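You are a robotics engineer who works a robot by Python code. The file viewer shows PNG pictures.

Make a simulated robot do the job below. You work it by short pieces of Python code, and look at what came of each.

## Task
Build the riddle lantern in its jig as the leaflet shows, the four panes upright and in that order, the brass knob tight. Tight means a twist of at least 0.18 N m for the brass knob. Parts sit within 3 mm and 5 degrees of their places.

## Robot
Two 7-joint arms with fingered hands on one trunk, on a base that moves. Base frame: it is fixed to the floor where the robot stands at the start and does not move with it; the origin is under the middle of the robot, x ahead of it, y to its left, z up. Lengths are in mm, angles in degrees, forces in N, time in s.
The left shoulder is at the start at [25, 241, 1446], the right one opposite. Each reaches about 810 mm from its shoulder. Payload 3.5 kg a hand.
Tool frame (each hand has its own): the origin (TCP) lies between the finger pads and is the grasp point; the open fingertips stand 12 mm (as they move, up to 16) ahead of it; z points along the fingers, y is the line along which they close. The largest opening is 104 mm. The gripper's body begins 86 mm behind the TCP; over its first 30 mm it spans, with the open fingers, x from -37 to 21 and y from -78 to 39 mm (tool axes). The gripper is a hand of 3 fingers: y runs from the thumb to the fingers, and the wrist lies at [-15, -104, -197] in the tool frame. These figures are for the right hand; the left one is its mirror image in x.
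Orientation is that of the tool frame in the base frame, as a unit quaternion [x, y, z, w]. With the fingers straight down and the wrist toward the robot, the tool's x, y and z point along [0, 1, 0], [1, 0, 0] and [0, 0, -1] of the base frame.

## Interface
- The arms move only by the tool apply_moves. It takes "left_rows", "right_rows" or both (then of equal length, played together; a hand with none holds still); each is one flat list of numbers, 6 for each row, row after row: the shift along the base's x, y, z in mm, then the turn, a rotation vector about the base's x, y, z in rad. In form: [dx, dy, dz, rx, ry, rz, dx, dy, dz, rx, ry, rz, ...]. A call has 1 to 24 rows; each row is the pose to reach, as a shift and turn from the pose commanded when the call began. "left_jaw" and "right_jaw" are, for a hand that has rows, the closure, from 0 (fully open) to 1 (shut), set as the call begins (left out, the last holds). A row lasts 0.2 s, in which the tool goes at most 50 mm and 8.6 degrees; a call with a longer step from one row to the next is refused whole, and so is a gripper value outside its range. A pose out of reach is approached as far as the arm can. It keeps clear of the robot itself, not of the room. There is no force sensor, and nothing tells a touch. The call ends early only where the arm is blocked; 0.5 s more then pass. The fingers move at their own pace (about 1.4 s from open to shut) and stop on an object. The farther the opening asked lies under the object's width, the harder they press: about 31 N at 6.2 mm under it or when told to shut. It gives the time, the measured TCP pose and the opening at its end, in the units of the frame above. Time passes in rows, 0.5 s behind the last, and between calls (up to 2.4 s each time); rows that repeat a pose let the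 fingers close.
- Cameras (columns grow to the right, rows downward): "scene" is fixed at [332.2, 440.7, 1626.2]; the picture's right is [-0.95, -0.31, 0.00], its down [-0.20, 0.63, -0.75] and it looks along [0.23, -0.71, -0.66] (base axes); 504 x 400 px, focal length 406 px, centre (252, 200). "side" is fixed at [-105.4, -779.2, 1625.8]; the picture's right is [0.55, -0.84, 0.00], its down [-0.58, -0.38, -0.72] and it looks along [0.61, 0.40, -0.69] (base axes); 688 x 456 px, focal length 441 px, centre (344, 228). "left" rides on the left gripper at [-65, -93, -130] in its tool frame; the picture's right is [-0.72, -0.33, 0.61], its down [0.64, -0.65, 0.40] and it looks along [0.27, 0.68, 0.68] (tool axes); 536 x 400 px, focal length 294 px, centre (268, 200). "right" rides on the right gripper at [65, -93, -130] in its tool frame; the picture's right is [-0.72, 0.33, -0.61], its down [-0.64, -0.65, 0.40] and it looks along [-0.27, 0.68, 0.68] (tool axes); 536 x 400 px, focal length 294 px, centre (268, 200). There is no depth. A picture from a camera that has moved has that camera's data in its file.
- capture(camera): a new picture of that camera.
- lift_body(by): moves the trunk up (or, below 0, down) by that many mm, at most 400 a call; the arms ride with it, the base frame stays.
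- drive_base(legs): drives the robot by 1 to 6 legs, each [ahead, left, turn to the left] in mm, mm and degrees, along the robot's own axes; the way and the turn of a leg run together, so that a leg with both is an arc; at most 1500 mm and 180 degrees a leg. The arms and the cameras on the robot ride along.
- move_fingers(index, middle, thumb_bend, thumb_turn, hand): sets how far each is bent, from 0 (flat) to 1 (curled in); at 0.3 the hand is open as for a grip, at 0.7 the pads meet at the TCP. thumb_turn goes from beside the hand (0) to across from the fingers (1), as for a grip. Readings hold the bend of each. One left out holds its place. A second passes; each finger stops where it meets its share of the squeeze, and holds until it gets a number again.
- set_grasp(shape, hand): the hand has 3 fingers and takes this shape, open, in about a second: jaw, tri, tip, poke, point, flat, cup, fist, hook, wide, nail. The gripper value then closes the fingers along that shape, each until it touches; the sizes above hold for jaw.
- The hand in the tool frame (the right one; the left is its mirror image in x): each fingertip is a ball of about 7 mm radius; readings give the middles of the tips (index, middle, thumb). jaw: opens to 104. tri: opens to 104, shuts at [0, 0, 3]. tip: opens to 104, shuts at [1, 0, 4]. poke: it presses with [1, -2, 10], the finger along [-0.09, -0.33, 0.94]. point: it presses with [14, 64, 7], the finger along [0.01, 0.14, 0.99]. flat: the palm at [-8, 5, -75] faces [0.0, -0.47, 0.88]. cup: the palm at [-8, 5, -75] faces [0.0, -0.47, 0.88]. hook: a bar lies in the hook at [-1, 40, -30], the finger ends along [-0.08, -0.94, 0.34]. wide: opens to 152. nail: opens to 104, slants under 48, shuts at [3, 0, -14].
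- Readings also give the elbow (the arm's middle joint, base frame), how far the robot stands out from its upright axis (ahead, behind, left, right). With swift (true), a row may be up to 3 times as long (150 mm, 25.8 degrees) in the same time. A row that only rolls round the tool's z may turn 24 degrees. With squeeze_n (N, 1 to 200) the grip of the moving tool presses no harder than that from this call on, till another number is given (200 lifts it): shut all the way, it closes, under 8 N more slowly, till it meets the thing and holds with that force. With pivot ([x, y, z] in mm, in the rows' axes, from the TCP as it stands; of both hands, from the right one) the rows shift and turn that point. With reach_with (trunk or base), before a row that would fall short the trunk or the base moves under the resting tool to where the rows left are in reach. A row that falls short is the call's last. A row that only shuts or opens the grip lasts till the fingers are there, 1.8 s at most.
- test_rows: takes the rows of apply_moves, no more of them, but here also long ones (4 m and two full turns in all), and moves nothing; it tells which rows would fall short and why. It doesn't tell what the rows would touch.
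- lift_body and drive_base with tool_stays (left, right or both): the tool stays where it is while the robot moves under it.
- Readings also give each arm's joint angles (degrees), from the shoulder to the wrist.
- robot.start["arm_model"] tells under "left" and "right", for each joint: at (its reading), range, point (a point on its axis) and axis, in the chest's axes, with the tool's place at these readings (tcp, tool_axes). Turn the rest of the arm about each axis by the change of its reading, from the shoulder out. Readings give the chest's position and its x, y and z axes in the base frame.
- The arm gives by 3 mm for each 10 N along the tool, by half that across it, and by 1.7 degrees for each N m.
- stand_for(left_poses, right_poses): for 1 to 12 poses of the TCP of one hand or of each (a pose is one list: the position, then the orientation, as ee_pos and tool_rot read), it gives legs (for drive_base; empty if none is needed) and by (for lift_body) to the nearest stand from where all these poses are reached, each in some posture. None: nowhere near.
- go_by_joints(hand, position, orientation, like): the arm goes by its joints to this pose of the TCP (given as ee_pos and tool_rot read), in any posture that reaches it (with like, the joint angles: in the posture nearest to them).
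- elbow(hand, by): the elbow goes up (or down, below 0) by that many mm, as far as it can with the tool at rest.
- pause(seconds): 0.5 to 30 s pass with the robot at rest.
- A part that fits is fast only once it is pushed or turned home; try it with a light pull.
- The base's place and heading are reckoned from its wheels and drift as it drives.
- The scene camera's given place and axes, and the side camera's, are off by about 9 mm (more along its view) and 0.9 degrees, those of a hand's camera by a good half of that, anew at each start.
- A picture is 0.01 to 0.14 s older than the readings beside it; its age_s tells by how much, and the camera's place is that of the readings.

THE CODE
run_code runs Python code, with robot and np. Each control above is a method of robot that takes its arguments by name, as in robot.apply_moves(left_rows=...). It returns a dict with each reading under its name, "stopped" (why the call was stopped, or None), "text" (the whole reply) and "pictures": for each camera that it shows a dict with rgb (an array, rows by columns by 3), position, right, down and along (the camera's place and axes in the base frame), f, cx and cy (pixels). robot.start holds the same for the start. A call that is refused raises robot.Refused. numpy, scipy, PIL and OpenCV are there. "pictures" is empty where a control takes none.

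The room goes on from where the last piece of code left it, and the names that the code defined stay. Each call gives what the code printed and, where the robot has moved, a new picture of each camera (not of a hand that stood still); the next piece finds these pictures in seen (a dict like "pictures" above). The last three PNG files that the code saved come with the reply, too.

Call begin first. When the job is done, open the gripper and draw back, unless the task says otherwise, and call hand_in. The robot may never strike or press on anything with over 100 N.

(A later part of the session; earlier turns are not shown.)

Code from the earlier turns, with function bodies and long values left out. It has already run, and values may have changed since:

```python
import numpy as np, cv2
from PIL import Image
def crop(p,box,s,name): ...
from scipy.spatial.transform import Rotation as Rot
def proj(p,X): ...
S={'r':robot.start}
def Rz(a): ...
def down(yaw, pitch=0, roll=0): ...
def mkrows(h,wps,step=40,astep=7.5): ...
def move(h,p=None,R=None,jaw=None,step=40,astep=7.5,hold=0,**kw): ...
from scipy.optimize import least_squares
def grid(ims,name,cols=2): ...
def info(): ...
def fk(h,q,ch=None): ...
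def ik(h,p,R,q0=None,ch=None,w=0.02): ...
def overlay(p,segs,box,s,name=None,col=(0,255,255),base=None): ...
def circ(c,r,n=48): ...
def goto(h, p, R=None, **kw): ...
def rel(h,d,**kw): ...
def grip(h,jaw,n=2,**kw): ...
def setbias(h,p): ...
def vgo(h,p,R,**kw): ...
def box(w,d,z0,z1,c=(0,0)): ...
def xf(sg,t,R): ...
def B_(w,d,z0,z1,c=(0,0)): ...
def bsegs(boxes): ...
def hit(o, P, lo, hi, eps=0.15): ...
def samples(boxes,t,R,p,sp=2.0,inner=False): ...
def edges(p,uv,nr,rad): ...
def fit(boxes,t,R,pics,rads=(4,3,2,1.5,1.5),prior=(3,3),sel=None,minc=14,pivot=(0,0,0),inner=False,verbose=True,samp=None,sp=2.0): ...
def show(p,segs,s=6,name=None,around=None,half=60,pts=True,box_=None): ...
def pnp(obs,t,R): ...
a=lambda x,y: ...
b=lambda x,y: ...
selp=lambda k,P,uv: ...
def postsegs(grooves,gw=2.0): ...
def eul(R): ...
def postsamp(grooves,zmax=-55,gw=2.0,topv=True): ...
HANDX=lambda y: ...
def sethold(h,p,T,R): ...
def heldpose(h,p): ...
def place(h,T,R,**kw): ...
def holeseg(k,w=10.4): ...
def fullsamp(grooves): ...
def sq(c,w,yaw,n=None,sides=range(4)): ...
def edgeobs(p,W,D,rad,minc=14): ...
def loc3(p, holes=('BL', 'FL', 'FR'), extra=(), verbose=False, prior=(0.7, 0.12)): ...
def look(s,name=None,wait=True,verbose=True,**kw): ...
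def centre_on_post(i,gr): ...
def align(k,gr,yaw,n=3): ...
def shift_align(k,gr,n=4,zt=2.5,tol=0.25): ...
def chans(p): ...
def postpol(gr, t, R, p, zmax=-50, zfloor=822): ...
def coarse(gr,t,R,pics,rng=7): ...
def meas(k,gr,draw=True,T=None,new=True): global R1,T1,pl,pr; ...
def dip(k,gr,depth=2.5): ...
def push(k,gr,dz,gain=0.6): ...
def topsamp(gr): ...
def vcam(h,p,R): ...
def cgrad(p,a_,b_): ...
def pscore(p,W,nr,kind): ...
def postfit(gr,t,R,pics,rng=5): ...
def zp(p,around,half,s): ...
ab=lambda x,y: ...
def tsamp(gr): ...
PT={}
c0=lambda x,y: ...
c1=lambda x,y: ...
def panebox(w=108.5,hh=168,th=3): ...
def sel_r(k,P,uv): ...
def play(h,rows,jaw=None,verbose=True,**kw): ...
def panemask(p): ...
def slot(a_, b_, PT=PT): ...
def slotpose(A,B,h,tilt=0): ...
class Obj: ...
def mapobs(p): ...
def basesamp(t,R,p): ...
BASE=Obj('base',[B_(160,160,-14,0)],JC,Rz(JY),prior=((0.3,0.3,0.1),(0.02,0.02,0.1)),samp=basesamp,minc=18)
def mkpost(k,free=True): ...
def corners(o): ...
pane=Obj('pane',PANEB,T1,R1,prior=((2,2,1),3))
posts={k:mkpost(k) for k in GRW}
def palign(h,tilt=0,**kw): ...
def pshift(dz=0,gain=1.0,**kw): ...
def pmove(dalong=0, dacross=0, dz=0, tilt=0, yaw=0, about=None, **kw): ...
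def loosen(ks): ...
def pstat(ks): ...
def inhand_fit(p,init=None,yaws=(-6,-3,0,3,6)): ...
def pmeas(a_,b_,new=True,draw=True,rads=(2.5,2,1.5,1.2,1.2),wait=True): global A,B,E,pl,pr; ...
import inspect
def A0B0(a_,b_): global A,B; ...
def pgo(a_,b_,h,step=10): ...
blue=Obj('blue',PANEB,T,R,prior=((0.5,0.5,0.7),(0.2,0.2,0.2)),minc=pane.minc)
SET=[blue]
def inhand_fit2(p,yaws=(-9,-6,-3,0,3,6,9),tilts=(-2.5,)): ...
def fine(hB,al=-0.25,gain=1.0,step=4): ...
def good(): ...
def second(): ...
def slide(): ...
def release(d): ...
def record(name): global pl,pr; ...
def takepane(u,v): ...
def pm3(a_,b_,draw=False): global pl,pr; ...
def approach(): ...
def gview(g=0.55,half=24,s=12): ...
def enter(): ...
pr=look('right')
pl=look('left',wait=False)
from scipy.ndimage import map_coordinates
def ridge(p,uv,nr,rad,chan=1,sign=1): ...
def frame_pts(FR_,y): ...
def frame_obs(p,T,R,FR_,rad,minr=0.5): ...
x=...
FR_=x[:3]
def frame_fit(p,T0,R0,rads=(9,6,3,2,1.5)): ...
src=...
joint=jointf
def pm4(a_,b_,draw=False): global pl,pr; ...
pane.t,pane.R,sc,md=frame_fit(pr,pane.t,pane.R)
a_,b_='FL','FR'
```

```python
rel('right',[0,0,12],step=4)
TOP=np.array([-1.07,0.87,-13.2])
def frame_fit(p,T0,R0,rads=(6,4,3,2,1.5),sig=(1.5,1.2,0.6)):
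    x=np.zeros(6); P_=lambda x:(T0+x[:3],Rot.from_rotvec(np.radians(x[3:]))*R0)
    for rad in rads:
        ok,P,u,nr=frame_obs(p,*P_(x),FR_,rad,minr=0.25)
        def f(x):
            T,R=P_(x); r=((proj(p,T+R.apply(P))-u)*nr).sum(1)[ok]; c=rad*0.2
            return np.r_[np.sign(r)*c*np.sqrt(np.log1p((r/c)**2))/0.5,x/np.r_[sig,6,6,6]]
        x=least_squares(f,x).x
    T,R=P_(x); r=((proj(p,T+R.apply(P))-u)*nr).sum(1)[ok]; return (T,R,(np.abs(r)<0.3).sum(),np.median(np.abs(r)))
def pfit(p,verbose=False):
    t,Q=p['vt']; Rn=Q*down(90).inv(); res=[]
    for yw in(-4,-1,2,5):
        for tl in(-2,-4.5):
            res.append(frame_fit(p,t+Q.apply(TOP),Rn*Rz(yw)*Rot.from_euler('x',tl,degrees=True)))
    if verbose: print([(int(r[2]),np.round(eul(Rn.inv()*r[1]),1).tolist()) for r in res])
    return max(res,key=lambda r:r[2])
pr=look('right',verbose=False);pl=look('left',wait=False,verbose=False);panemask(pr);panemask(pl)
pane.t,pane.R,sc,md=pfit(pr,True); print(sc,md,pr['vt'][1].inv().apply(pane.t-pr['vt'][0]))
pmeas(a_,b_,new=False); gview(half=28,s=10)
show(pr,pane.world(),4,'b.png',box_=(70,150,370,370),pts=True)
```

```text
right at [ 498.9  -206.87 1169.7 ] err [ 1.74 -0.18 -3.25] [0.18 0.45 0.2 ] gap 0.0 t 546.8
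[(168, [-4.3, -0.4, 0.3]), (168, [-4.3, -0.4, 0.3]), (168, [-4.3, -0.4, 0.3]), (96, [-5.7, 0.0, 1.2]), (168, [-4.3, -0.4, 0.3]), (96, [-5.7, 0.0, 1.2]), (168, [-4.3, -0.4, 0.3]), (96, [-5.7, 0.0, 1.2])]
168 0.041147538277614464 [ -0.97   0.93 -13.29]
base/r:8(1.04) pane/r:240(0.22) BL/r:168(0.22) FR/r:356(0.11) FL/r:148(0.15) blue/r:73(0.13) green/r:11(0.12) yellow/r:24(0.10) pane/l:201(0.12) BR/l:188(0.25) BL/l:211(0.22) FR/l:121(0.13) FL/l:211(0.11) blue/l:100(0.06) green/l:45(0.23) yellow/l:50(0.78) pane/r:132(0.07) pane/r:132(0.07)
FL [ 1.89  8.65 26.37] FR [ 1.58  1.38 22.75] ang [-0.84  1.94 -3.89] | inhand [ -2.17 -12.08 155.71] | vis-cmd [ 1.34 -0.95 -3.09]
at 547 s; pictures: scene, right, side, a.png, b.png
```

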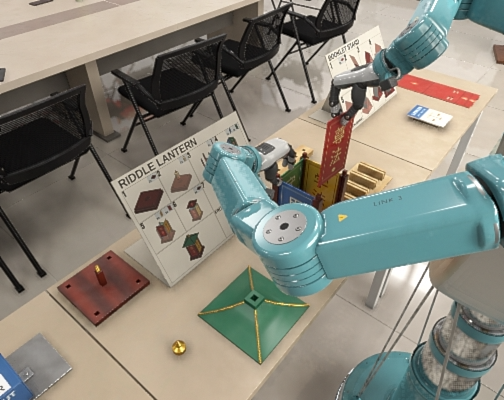

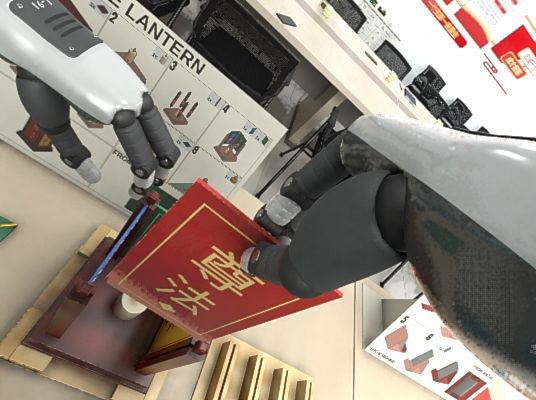

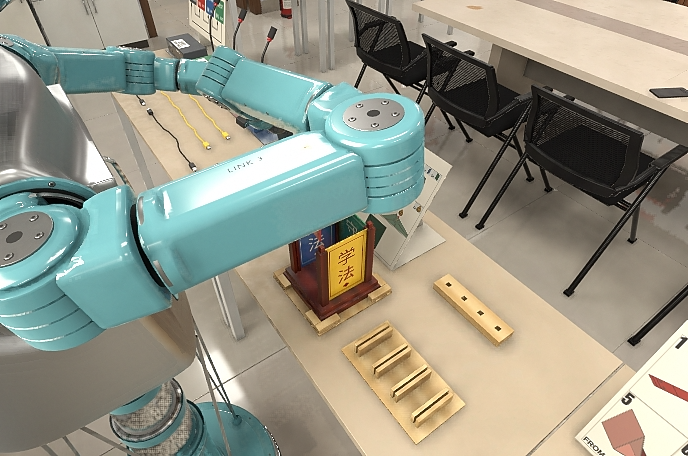

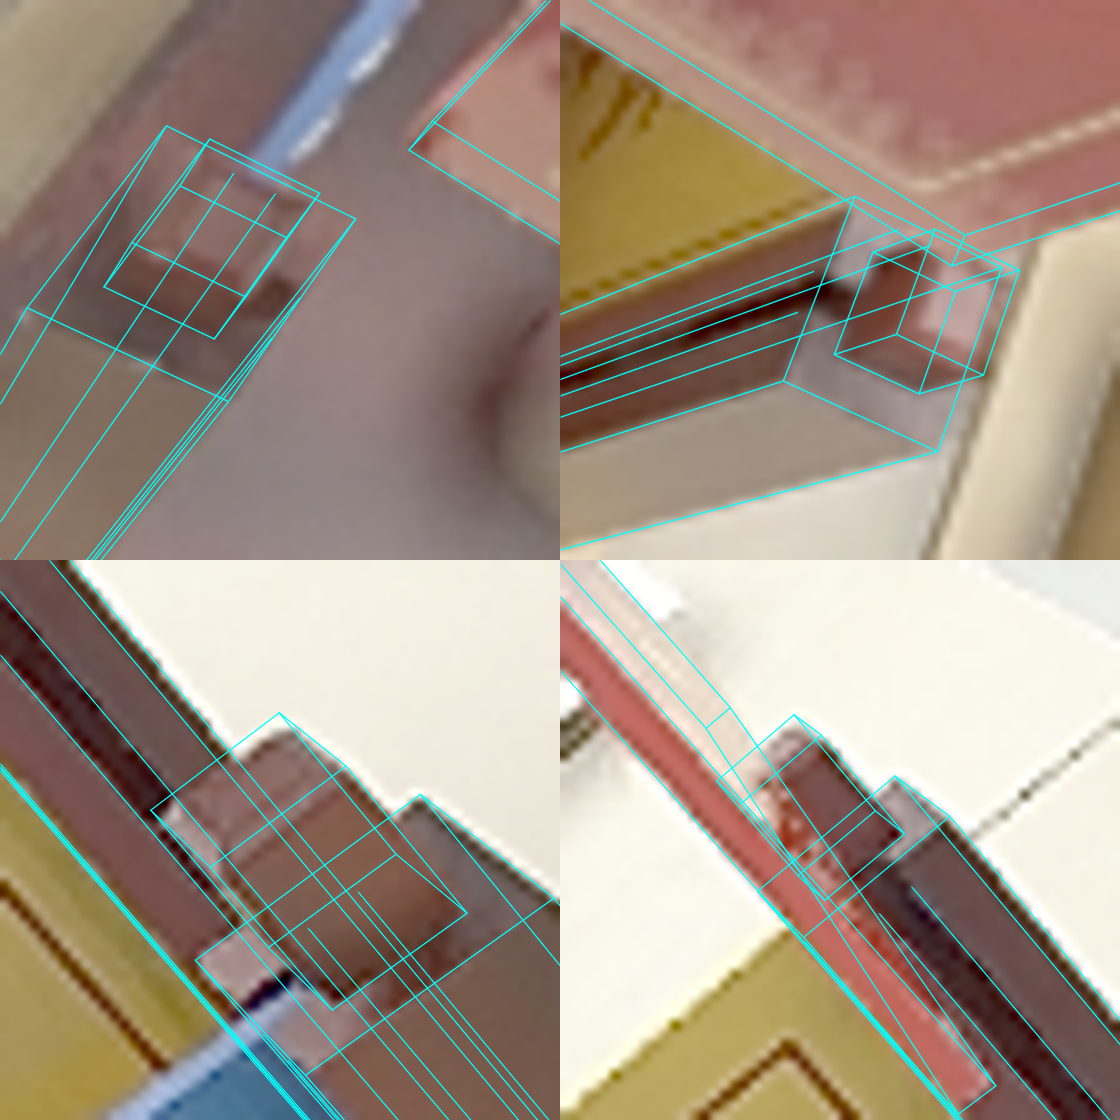

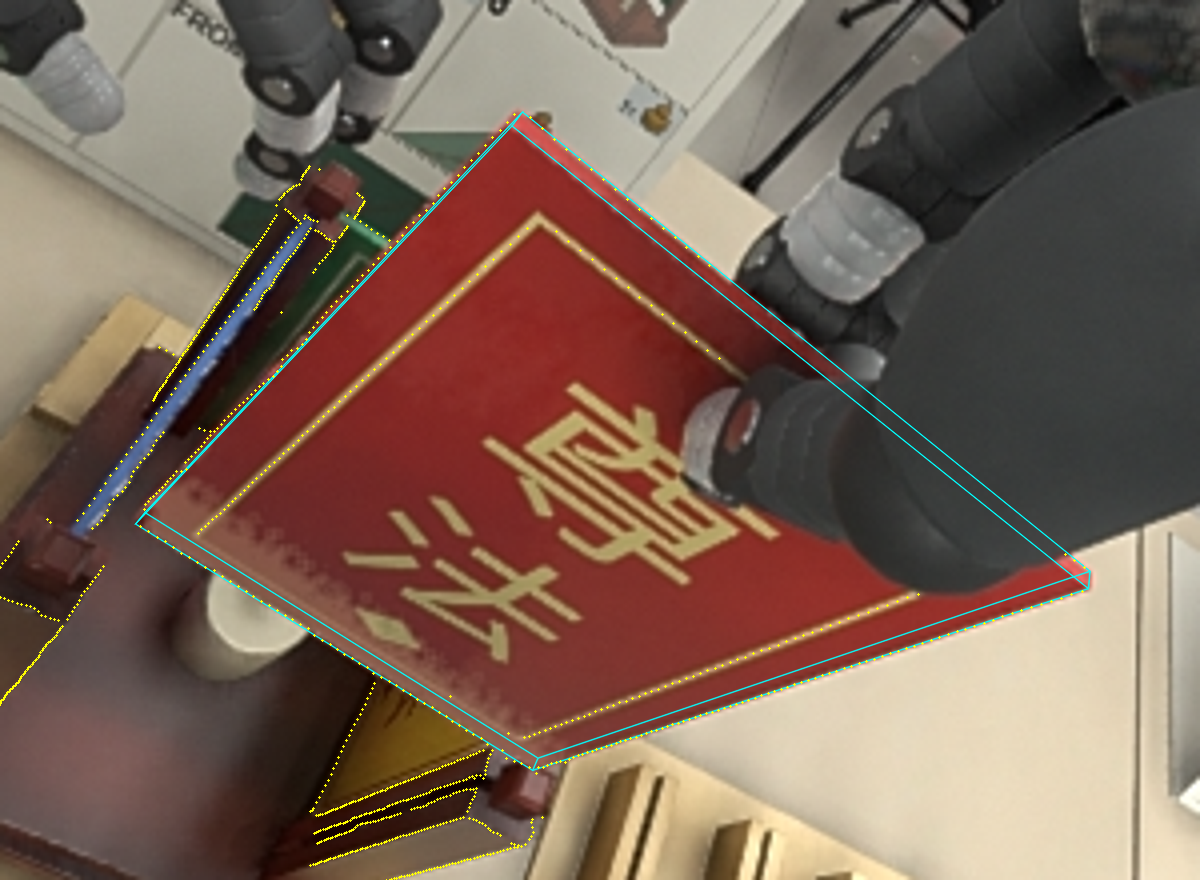

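```python
def pm4(a_,b_,draw=False):
    global pr,pl
    pr=look('right',verbose=False);pl=look('left',wait=False,verbose=False);panemask(pr);panemask(pl)
    pane.t,pane.R,sc,md=pfit(pr)
    pmeas(a_,b_,new=False,draw=draw); print('   sc',sc,round(md,2),{k:np.round(posts[k].t-PT[k][0],2).tolist() for k in(a_,b_)})
    if sc<125 and E[:,2].mean()>-20: raise RuntimeError('poor fit')
    return E
pm2=pm4
A0B0(a_,b_); palign(22,2.3,step=5,astep=1.5); pm4(a_,b_)
for it in range(5):
    fine(17); pm4(a_,b_)
    if abs(E[:,0].mean()+0.25)<0.6 and np.abs(E[:,1]).max()<0.9: break
pmeas(a_,b_,new=False); gview(half=28,s=10)
```

```text
FL [ 0.32 -0.72 24.53] FR [ 0.24 -0.46 20.21] ang [-0.08  2.31  0.14] | inhand [ -2.44 -12.52 156.01] | vis-cmd [ 0.5  -0.84 -2.35]
   sc 167 0.04 {'FL': [0.03, 0.36, 0.02], 'FR': [-0.49, -0.55, -0.01]}
FL [ 0.17 -0.63 21.37] FR [ 0.08 -0.43 17.13] ang [-0.11  2.26  0.11] | inhand [ -2.42 -12.6  155.9 ] | vis-cmd [ 0.06 -1.12 -2.38]
   sc 167 0.04 {'FL': [-0.07, 0.31, -0.01], 'FR': [-0.48, -0.5, -0.02]}
base/r:9(1.19) pane/r:237(0.20) BL/r:197(0.39) FR/r:353(0.11) FL/r:235(0.10) blue/r:67(0.11) green/r:3(0.20) yellow/r:23(0.16) pane/l:201(0.08) BR/l:169(0.26) BL/l:211(0.24) FR/l:125(0.13) FL/l:211(0.11) blue/l:100(0.07) green/l:44(0.21) yellow/l:51(0.82) pane/r:129(0.08) pane/r:129(0.08)
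FL [ 0.16 -0.63 21.4 ] FR [ 0.08 -0.43 17.17] ang [-0.11  2.26  0.11] | inhand [ -2.42 -12.6  155.89] | vis-cmd [ 0.06 -1.11 -2.36]
at 550 s; pictures: scene, right, side, a.png
```

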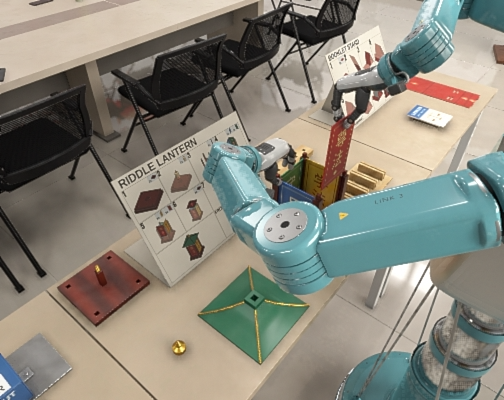

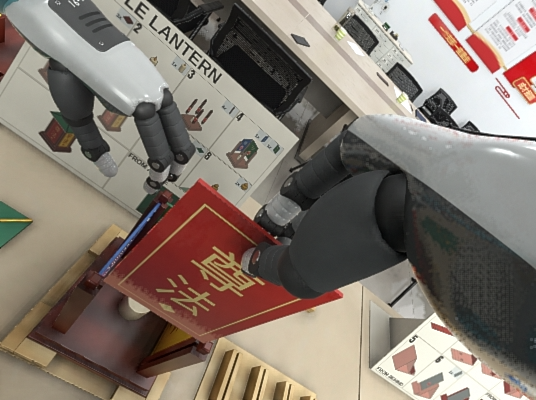

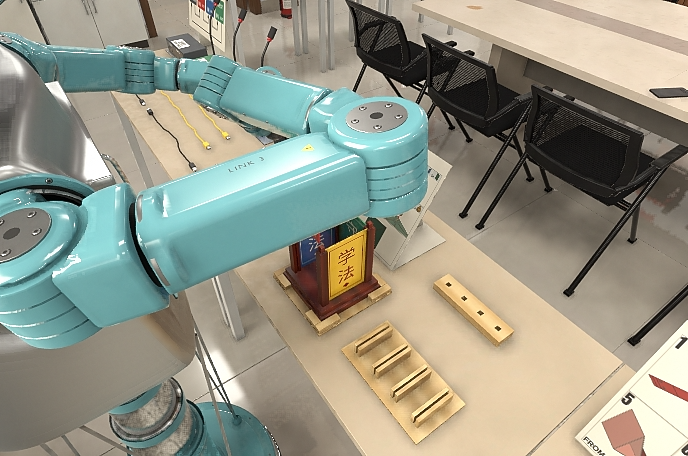

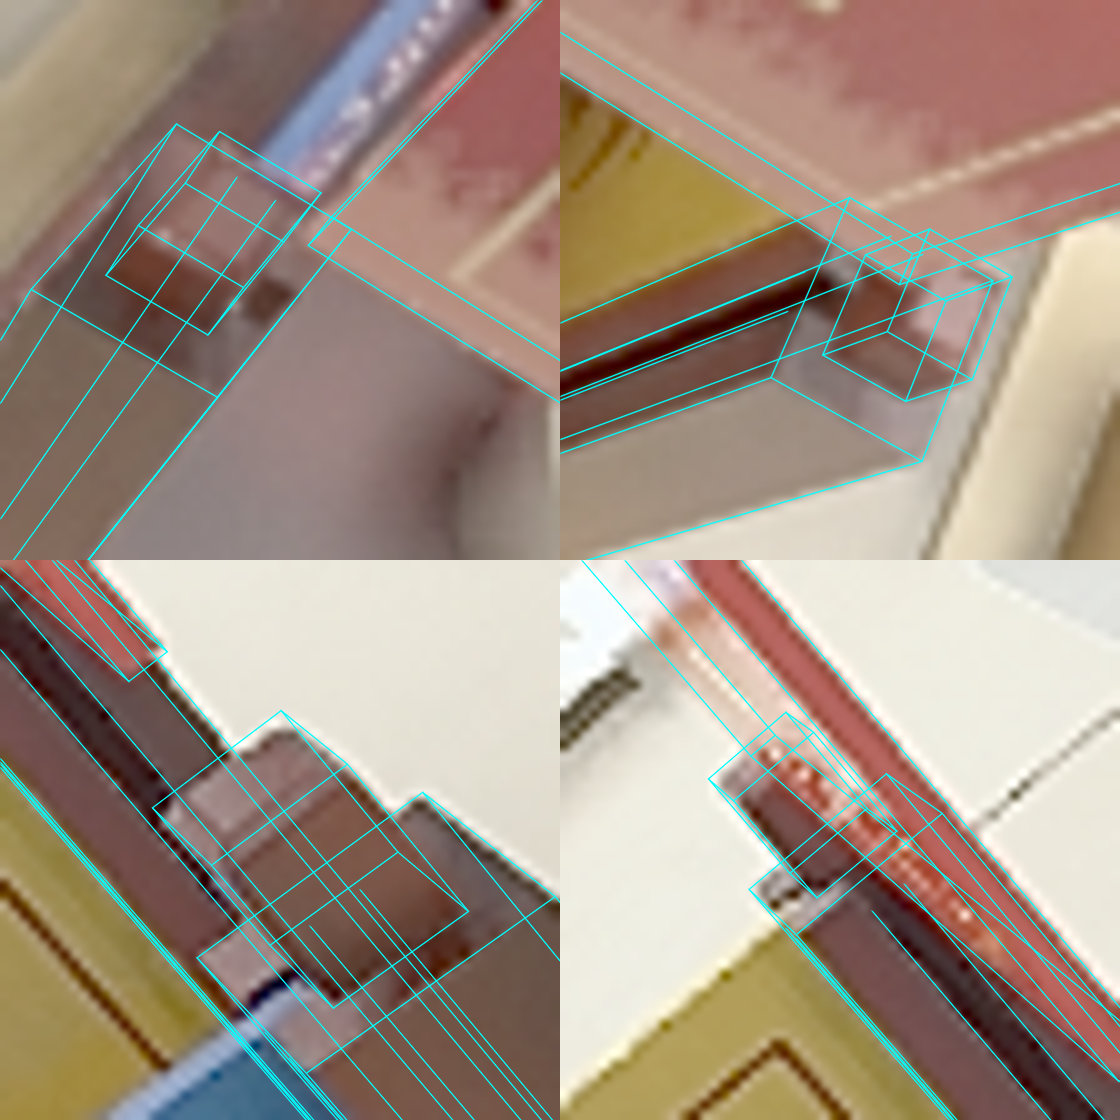

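```python
enter(); gview(half=28,s=10)
```

```text
FL [-0.42  0.19  6.57] FR [-0.5   0.46  2.31] ang [-0.12  2.28  0.14] | inhand [ -2.46 -12.63 156.  ] | vis-cmd [ 0.4  -0.98 -1.91]
   sc 167 0.03 {'FL': [-0.03, 0.29, -0.01], 'FR': [-0.55, -0.71, -0.02]}
FL [-1.08 -1.39  6.44] FR [-1.24  1.61  1.46] ang [-0.18  2.66  1.6 ] | inhand [ -1.07 -12.94 156.15] | vis-cmd [ 0.74 -1.11 -1.99]
   sc 164 0.04 {'FL': [-0.13, 0.67, -0.01], 'FR': [-0.53, -0.03, -0.02]}
FL [-0.83 -4.08  6.87] FR [-1.03 -0.47  1.36] ang [-0.69  2.94  1.93] | inhand [ -0.74 -14.68 155.76] | vis-cmd [ 0.25 -0.88 -2.65]
   sc 163 0.04 {'FL': [-0.13, 0.47, -0.02], 'FR': [-0.54, 0.09, -0.02]}
FL [0.69 0.32 7.47] FR [ 0.59 -0.95  2.85] ang [-0.78  2.47 -0.68] | inhand [ -2.18 -14.72 155.79] | vis-cmd [ 0.49 -0.65 -2.15]
   sc 165 0.03 {'FL': [-0.05, 0.29, -0.01], 'FR': [-0.52, 0.11, -0.03]}
FL [0.2  0.42 6.26] FR [ 0.1  -0.    1.68] ang [-0.85  2.45 -0.23] | inhand [ -2.28 -14.83 155.83] | vis-cmd [ 0.79 -0.86 -2.43]
   sc 164 0.03 {'FL': [-0.13, 0.32, -0.01], 'FR': [-0.62, 0.04, -0.03]}
FL [-0.55  0.74  2.39] FR [-0.65 -0.54 -2.06] ang [-0.73  2.37 -0.68] | inhand [ -2.25 -14.52 155.88] | vis-cmd [ 0.43 -0.03 -2.24]
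   sc 166 0.03 {'FL': [-0.07, 0.34, 0.0], 'FR': [-0.54, 0.13, -0.03]}
FL [0.17 0.29 0.75] FR [ 0.08 -0.29 -3.73] ang [-0.65  2.39 -0.31] | inhand [ -2.21 -14.35 155.83] | vis-cmd [ 0.43 -0.22 -2.98]
   sc 166 0.03 {'FL': [-0.1, 0.27, -0.02], 'FR': [-1.19, 0.17, -0.02]}
FL [ 0.28  0.35 -1.92] FR [ 0.19 -0.36 -6.32] ang [-0.68  2.35 -0.38] | inhand [ -2.31 -14.4  155.9 ] | vis-cmd [ 0.45 -0.24 -2.28]
   sc 166 0.03 {'FL': [-0.13, 0.31, -0.01], 'FR': [-1.15, 0.08, -0.02]}
both in
at 560 s; pictures: scene, right, side, a.png
```

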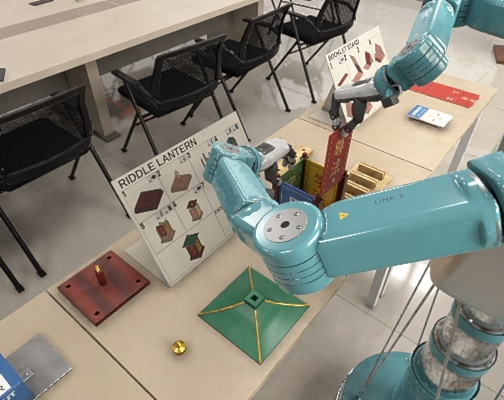

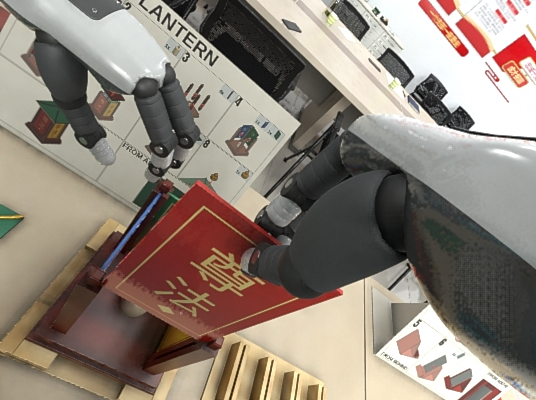

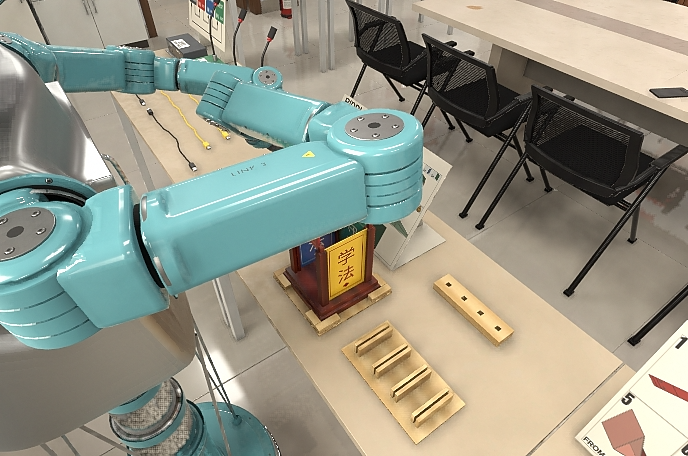

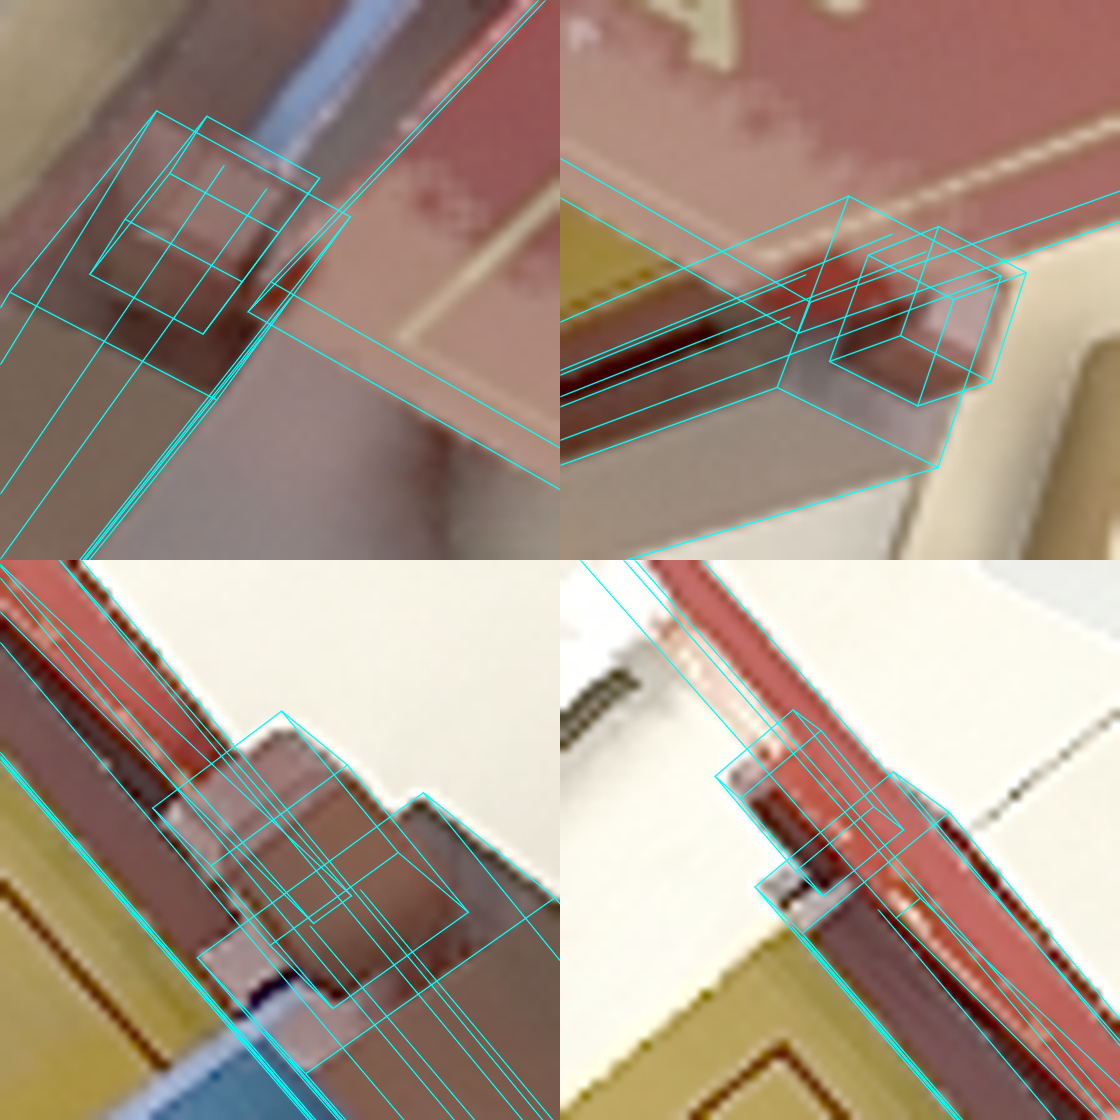

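```python
for hh,st in((-16,3),(-45,6)):
    A0B0(a_,b_); palign(hh,0,step=st,astep=0.6); pm4(a_,b_)
    if not(np.abs(E[:,:2]).max()<2.5 and abs(E[:,2].mean()-hh)<2.2): raise RuntimeError('check')
rel('left',[15,35,5])
for hh in(-100,-140):
    sethold('right',pr,pane.t,pane.R); pgo(a_,b_,hh,step=8); pm4(a_,b_)
    if not(np.abs(E[:,:2]).max()<2.5 and abs(E[:,2].mean()-hh)<2.5): break
show(pr,pane.world(),4,'b.png',box_=(40,150,370,380),pts=False)
```

```text
FL [  1.06   0.51 -17.44] FR [  1.06  -0.33 -17.05] ang [-0.14 -0.21 -0.45] | inhand [ -1.97 -15.23 155.89] | vis-cmd [ 0.74 -0.51 -3.46]
   sc 168 0.04 {'FL': [0.37, 0.61, 0.04], 'FR': [-0.59, 0.28, -0.01]}
FL [  0.09   0.46 -43.81] FR [  0.09   0.51 -43.9 ] ang [-0.08  0.05  0.03] | inhand [ -1.99 -16.05 155.62] | vis-cmd [ 1.39 -0.31 -2.49]
   sc 169 0.03 {'FL': [0.28, 0.54, 0.03], 'FR': [-0.32, 0.47, -0.02]}
left at [ 586.75  -72.74 1051.1 ] err [-0.25  0.26 -1.9 ] [-0.25 -0.09 -0.33] gap 30.1 t 564.4
FL [  0.1    0.05 -99.76] FR [  0.1    0.3  -99.92] ang [0.2  0.08 0.13] | inhand [ -1.89 -15.16 155.71] | vis-cmd [ 0.78 -0.13 -2.32]
   sc 169 0.03 {'FL': [0.07, 0.59, 0.05], 'FR': [-0.41, 0.46, -0.04]}
FL [   0.99    1.08 -141.42] FR [   0.99    0.86 -140.16] ang [ 0.4  -0.67 -0.12] | inhand [ -2.78 -15.19 155.29] | vis-cmd [ 0.27  0.33 -3.54]
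   sc 171 0.03 {'FL': [-0.09, 1.0, 0.0], 'FR': [-1.7, 0.3, -0.06]}
at 570 s; pictures: scene, right, left, side, b.png
```

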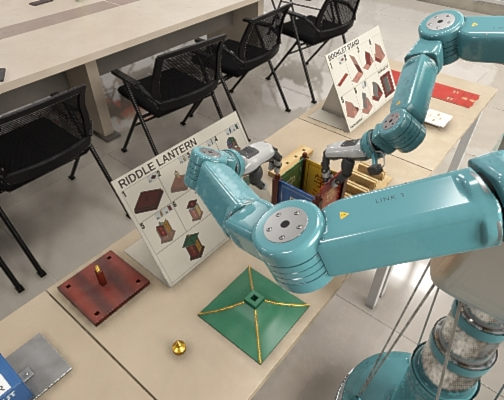

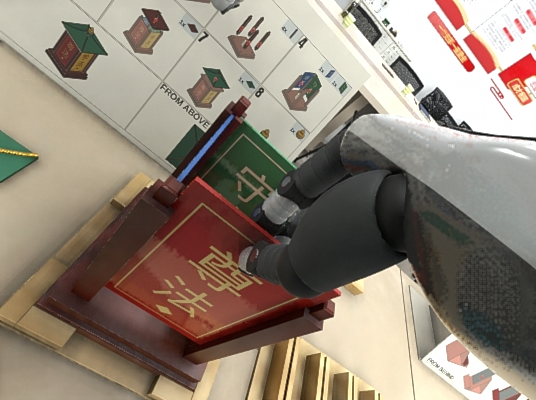

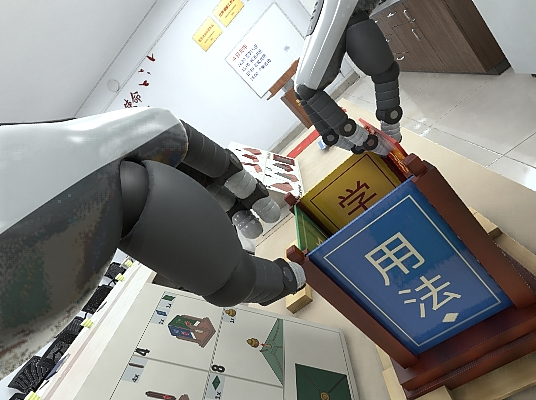

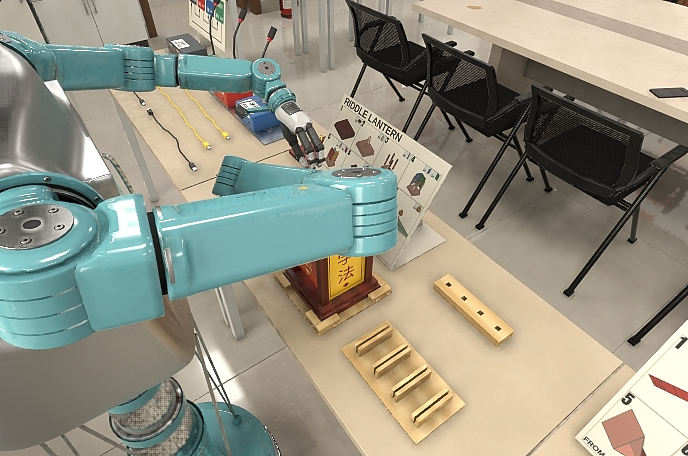

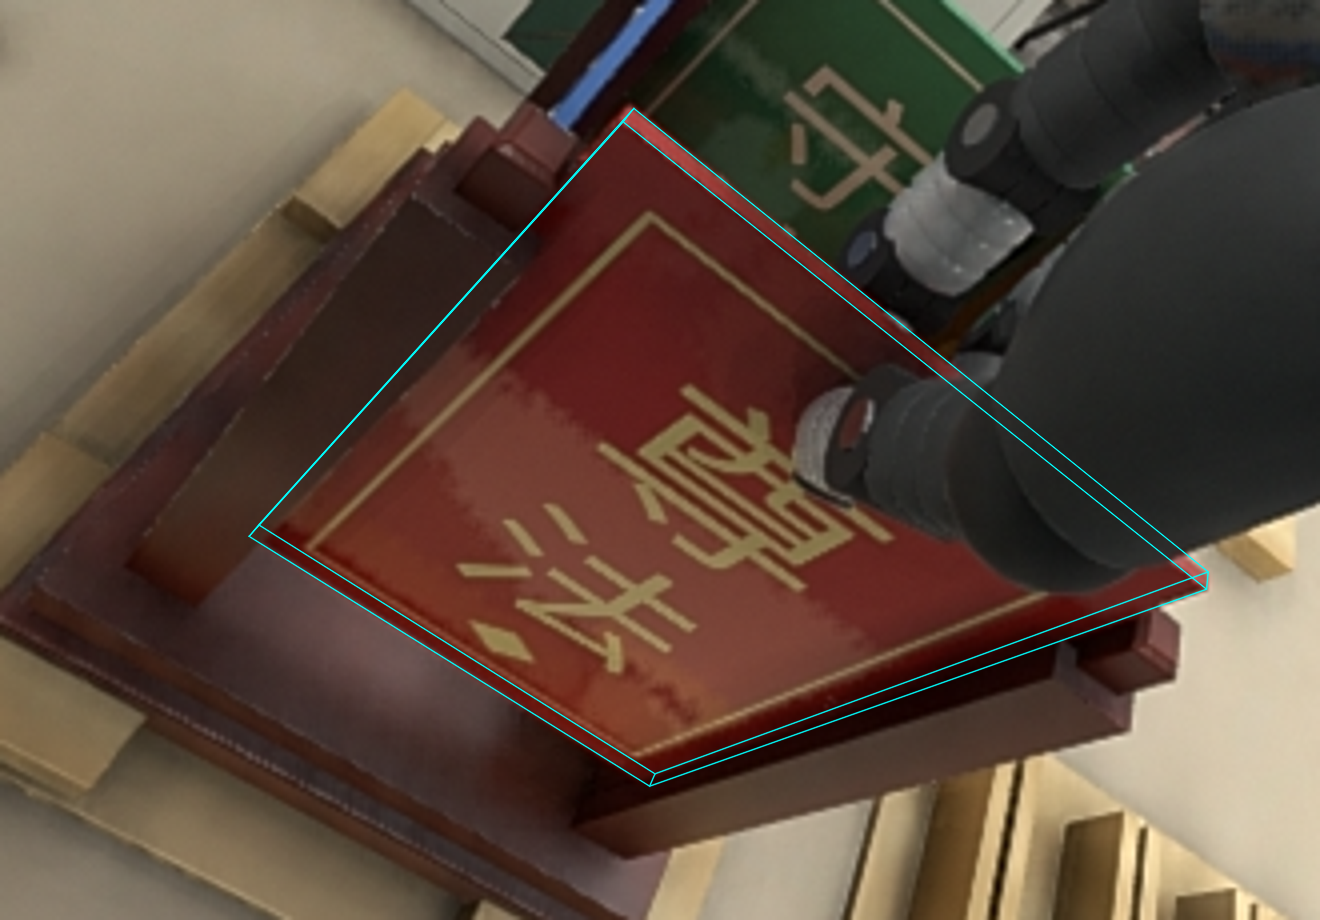

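```python
rel('right',[0.7,-0.6,-26],step=5); pm4(a_,b_)
dz=-169.8-E[:,2].mean(); print(dz)
assert -6<dz<0.5
release([0,0,dz]); red=record('red')
```

```text
right at [ 493.19 -200.99  979.4 ] err [ 1.28 -0.33 -2.56] [ 0.02 -0.02  0.31] gap 0.1 t 571.4
FL [  -0.76   -0.45 -166.58] FR [  -0.76   -0.46 -166.57] ang [-0.22 -0.   -0.  ] | inhand [ -0.14 -16.15 155.92] | vis-cmd [ 0.52 -0.26 -2.64]
   sc 167 0.03 {'FL': [-0.06, 0.37, -0.05], 'FR': [0.84, 0.41, -0.02]}
-3.223395691221242
right at [ 492.19 -200.3   974.2 ] err [ 0.28  0.36 -4.53] [ 0.02 -0.02  0.31] gap 0.1 t 573.0
right at [ 492.22 -200.39  974.5 ] err [ 0.31  0.27 -4.23] [ 0.02 -0.02  0.31] gap 14.9 t 574.7
tips [[6.4, 15.5, 4.4], [-10.7, 15.3, 3.9], [0.5, -16.9, 2.4]] [0.64, 0.64, 0.65, 1.0]
right at [ 492.22 -200.39  974.5 ] err [ 0.31  0.27 -4.23] [ 0.02 -0.02  0.31] gap 27.4 t 575.7
tips [[5.6, 21.4, 4.5], [-11.2, 21.0, 4.1], [0.4, -21.6, 2.9]] [0.59, 0.59, 0.6, 1.0]
right at [ 493.44 -201.65 1000.2 ] err [ 1.52 -0.98 -3.53] [0.18 0.01 0.32] gap 27.4 t 576.8
right at [ 491.82 -202.46 1043.8 ] err [-0.09 -1.8  -4.93] [ 0.03 -0.02  0.15] gap 27.4 t 577.6
loc3 right pts 203 edge 9 / 20 dx [-0.03 -0.25  0.9   0.02  0.03 -0.13] sd [0.16 0.17 0.15] | vis-cmd [ 0.09 -1.81 -4.4 ] [-0.02  0.01  0.19]
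loc3 left pts 34 edge 16 / 55 dx [ 0.63 -0.43 -0.93  0.06 -0.07 -0.03] sd [0.45 0.43 0.44] | vis-cmd [ 0.47  0.22 -2.72] [-0.01 -0.24 -0.32]
base/r:9(0.09) red/r:89(0.09) BR/r:37(0.78) BL/r:134(0.08) FR/r:17(0.03) FL/r:118(0.30) blue/r:94(0.17) green/r:58(0.25) yellow/r:2(0.11) base/l:18(0.15) red/l:38(0.11) BR/l:181(0.36) BL/l:289(0.20) FR/l:162(0.21) FL/l:213(0.08) blue/l:100(0.05) green/l:43(0.30) yellow/l:50(0.97)
[ 491.19 -201.3   988.75] [  0.17   0.09 -91.25]
   posts {'BR': [-0.19, 0.07, -0.02], 'BL': [0.05, -0.19, -0.01], 'FR': [-0.56, 1.12, -0.03], 'FL': [0.2, 0.5, -0.01]}
{'BR': array([-0.01, -0.06, -0.1 ]), 'BL': array([ 0.03, -0.  , -0.48]), 'FR': array([-0.37, -0.19, -1.16]), 'FL': array([-0.16,  0.05, -1.77])}
at 578 s; pictures: scene, right, side, a.png
```

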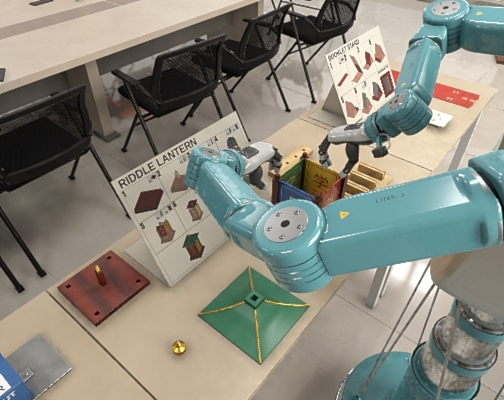

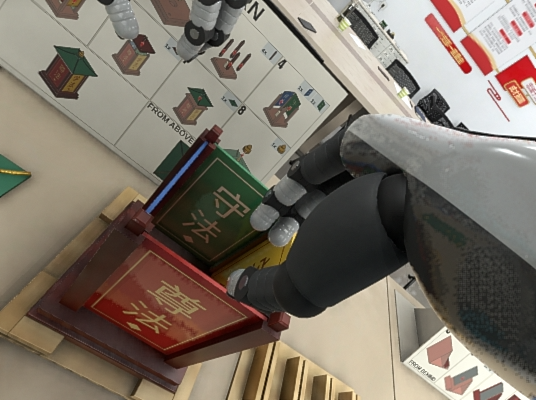

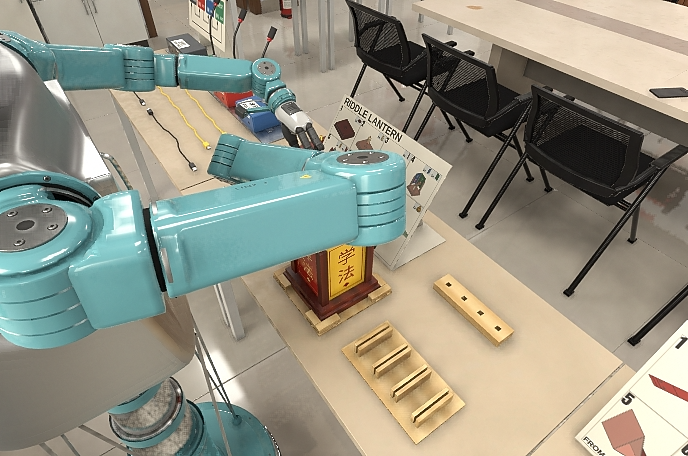

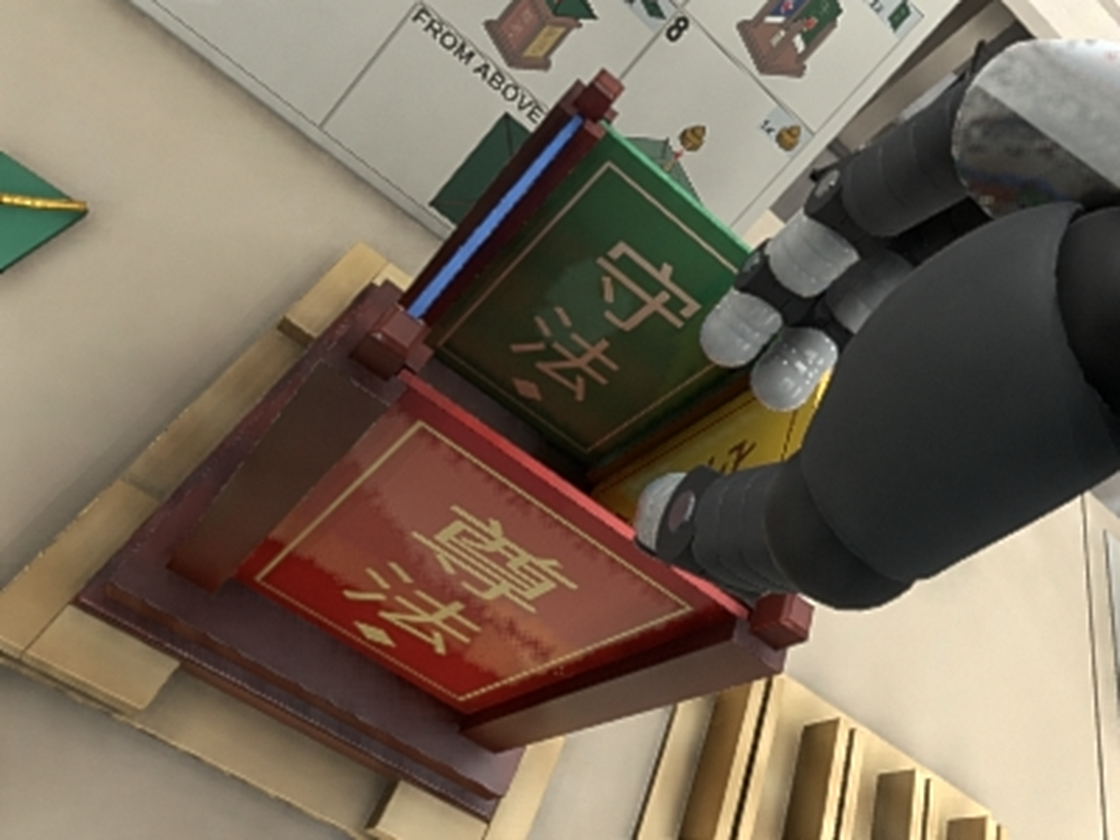

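```python
move('right',[500,-300,1110],down(20,10),step=30)
V1=look('right')
play('left',mkrows('left',[([580,30,1090],down(-50,25)),([600,200,1060],down(0,20))],step=35,astep=7))
V2=look('left')
info()
print(S['r']['text'][-1500:])
crop(V2,(180,100,536,400),3,'a.png')
```

```text
right at [ 502.96 -300.42 1105.8 ] err [ 2.96 -0.42 -4.2 ] [-0.36  0.15 -0.03] gap 27.4 t 580.0
loc3 right pts 193 edge 9 / 21 dx [-1.1   0.49 -0.47  0.03  0.11 -0.08] sd [0.16 0.17 0.15] | vis-cmd [ 1.41 -1.05 -3.05] [-0.32  0.09 -0.02]
left at [ 601.14  201.58 1059.3 ] err [ 1.14  1.58 -0.7 ] [-0.05 -0.13 -0.29] gap 30.1 t 583.8
loc3 left pts 238 edge 0 / 0 dx [-0.77  0.29  0.99 -0.05  0.09  0.01] sd [0.12 0.1  0.1 ] | vis-cmd [ 1.86  1.41 -0.19] [ 0.15 -0.11 -0.46]
left tcp [ 601.03  201.01 1059.2 ] elbow [ 194.78  329.46 1295.7 ] q [50.7, 77.1, -69.5, 107.2, 21.7, -31.9, 66.5]
right tcp [ 502.97 -300.74 1105.5 ] elbow [ 352.84 -626.29 1372.9 ] q [100.3, 42.6, -114.4, 133.7, 31.0, -64.4, 90.5]
chest [  95.64 -199.79 1350.6 ] bow 2.33258251195396 [[0.9359, -0.35, -0.0407], [0.3503, 0.9366, 0.0], [0.0382, -0.0143, 0.9992]] [-446.0, 308.0]
clock: 584.3
left_ee_pos: [633.4, -21.1, 1059.2]
left_tool_rot: [0.81, 0.559, 0.1, 0.143]
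left_finger_gap: 30.1
left_shape: jaw
left_bend: [0.58, 0.58, 0.59, 1.0]
left_fingertips: [[-5.7, 23.5, 3.8], [11.1, 23.3, 3.1], [0.1, -23.2, 2.8]]
left_joint angles: [50.7, 77.1, -69.5, 107.2, 21.7, -31.9, 66.5]
left_elbow: [297.4, 240.9, 1295.7]
right_ee_pos: [366.6, -457.2, 1105.5]
right_tool_rot: [0.707, 0.702, 0.058, 0.062]
right_finger_gap: 27.4
right_shape: jaw
right_bend: [0.59, 0.59, 0.6, 1.0]
right_fingertips: [[5.6, 21.4, 4.5], [-11.2, 21.0, 4.1], [0.4, -21.6, 2.9]]
right_joint angles: [100.3, 42.6, -114.4, 133.7, 31.0, -64.4, 90.5]
right_elbow: [112.4, -710.0, 1372.9]
trunk travel left (down, up): [-446.0, 308.0]
robot x, y, heading: [3.4, -217.9, -20.5]
stands out: [566.0, 240.0, 594.0, 496.0]
chest position: [20.0, -220.6, 1350.6]
chest axes: [[0.9359, -0.35, -0.0407], [0.3503, 0.9366, 0.0], [0.0382, -0.0143, 0.9992]]
at 584 s; pictures: scene, right, left, side, a.png
```

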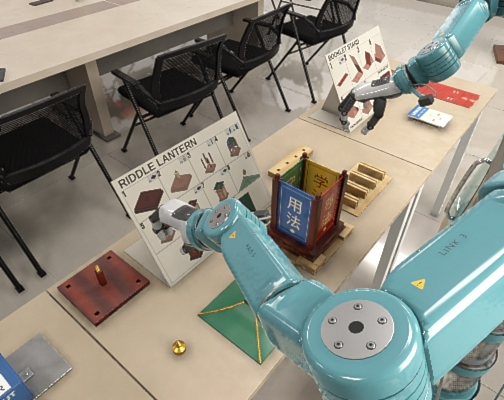

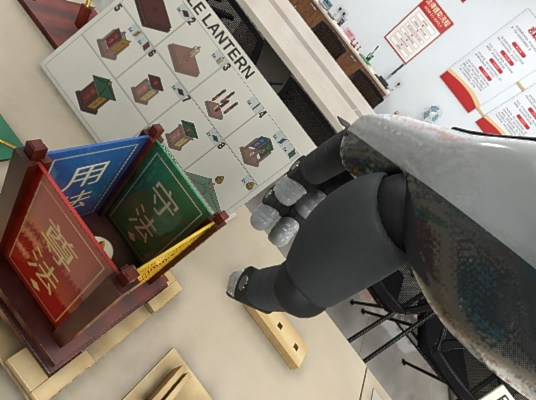

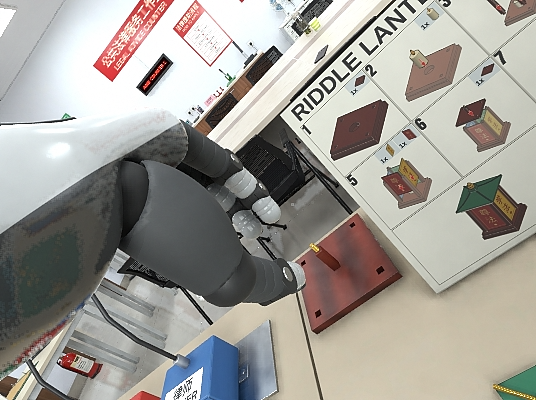

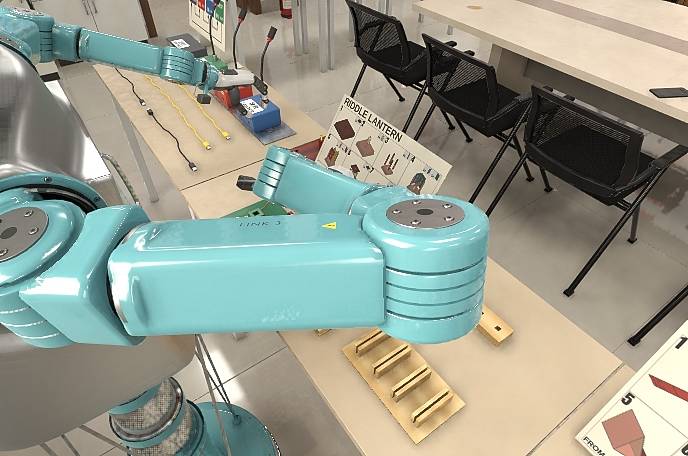

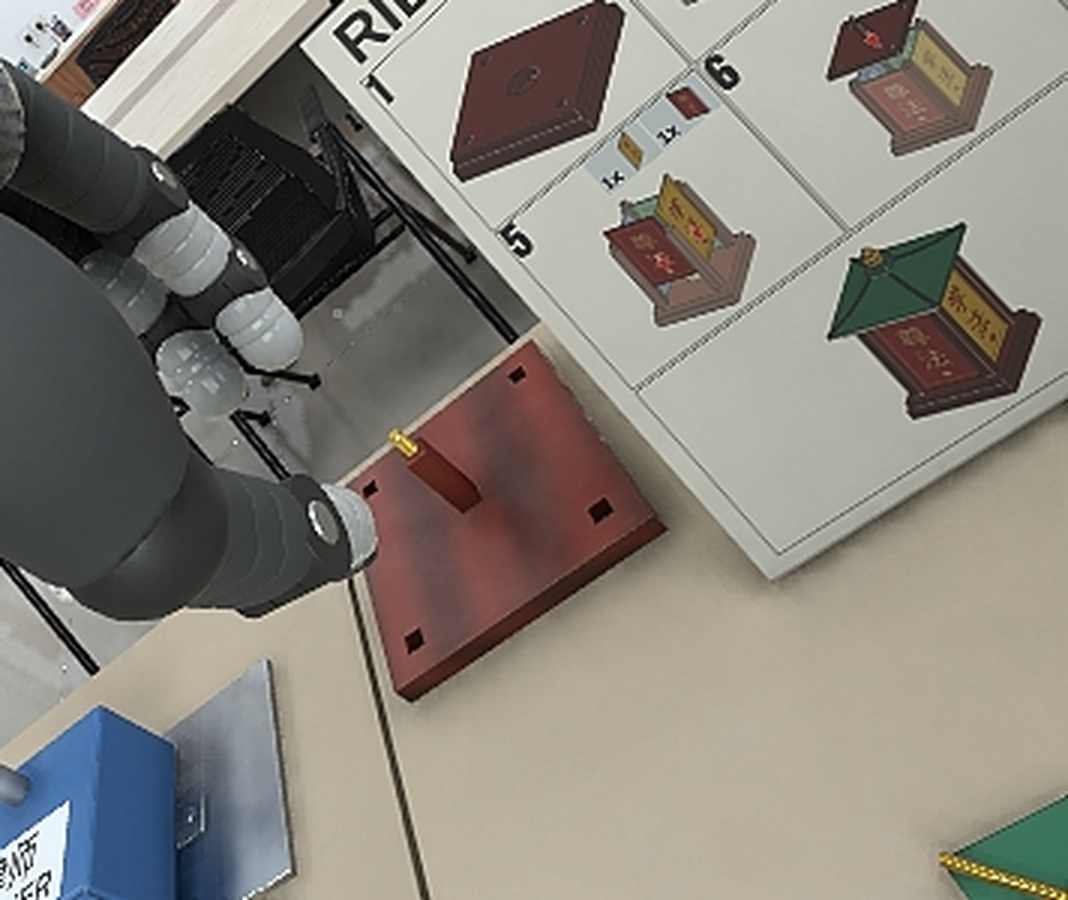

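```python
move('left',[660,330,1000],down(-15,20),step=35)
V3=look('left')
move('left',[690,280,1010],down(15,15),step=35)
V4=look('left')
def zoom(p,X,half=80,s=5):
    c=proj(p,np.array(X,float)); b=(int(c[0]-half),int(c[1]-half),int(c[0]-half)+2*half,int(c[1]-half)+2*half); print(b)
    return np.array(Image.fromarray(p['rgb']).crop(b).resize((2*half*s,2*half*s),Image.BICUBIC))
grid([zoom(p,[835,265,810],85,4) for p in(V3,V4)],'a.png',2)
```

```text
left at [661.12 330.9  999.6 ] err [ 1.12  0.9  -0.4 ] [-0.22  0.12 -0.37] gap 30.1 t 586.5
loc3 left pts 100 edge 0 / 0 dx [-0.19 -0.01  0.08  0.05  0.    0.01] sd [0.19 0.18 0.18] | vis-cmd [1.29 1.75 0.02] [-0.21 -0.02 -0.34]
left at [ 689.99  280.82 1011.3 ] err [-0.01  0.82  1.3 ] [ 0.07  0.06 -0.23] gap 30.1 t 588.5
loc3 left pts 77 edge 0 / 0 dx [ 0.23  0.32  0.34  0.   -0.09  0.03] sd [0.29 0.19 0.24] | vis-cmd [1.69 0.61 0.97] [-0.   -0.07 -0.36]
(276, 144, 446, 314)
(306, 141, 476, 311)
at 589 s; pictures: scene, left, side, a.png
```

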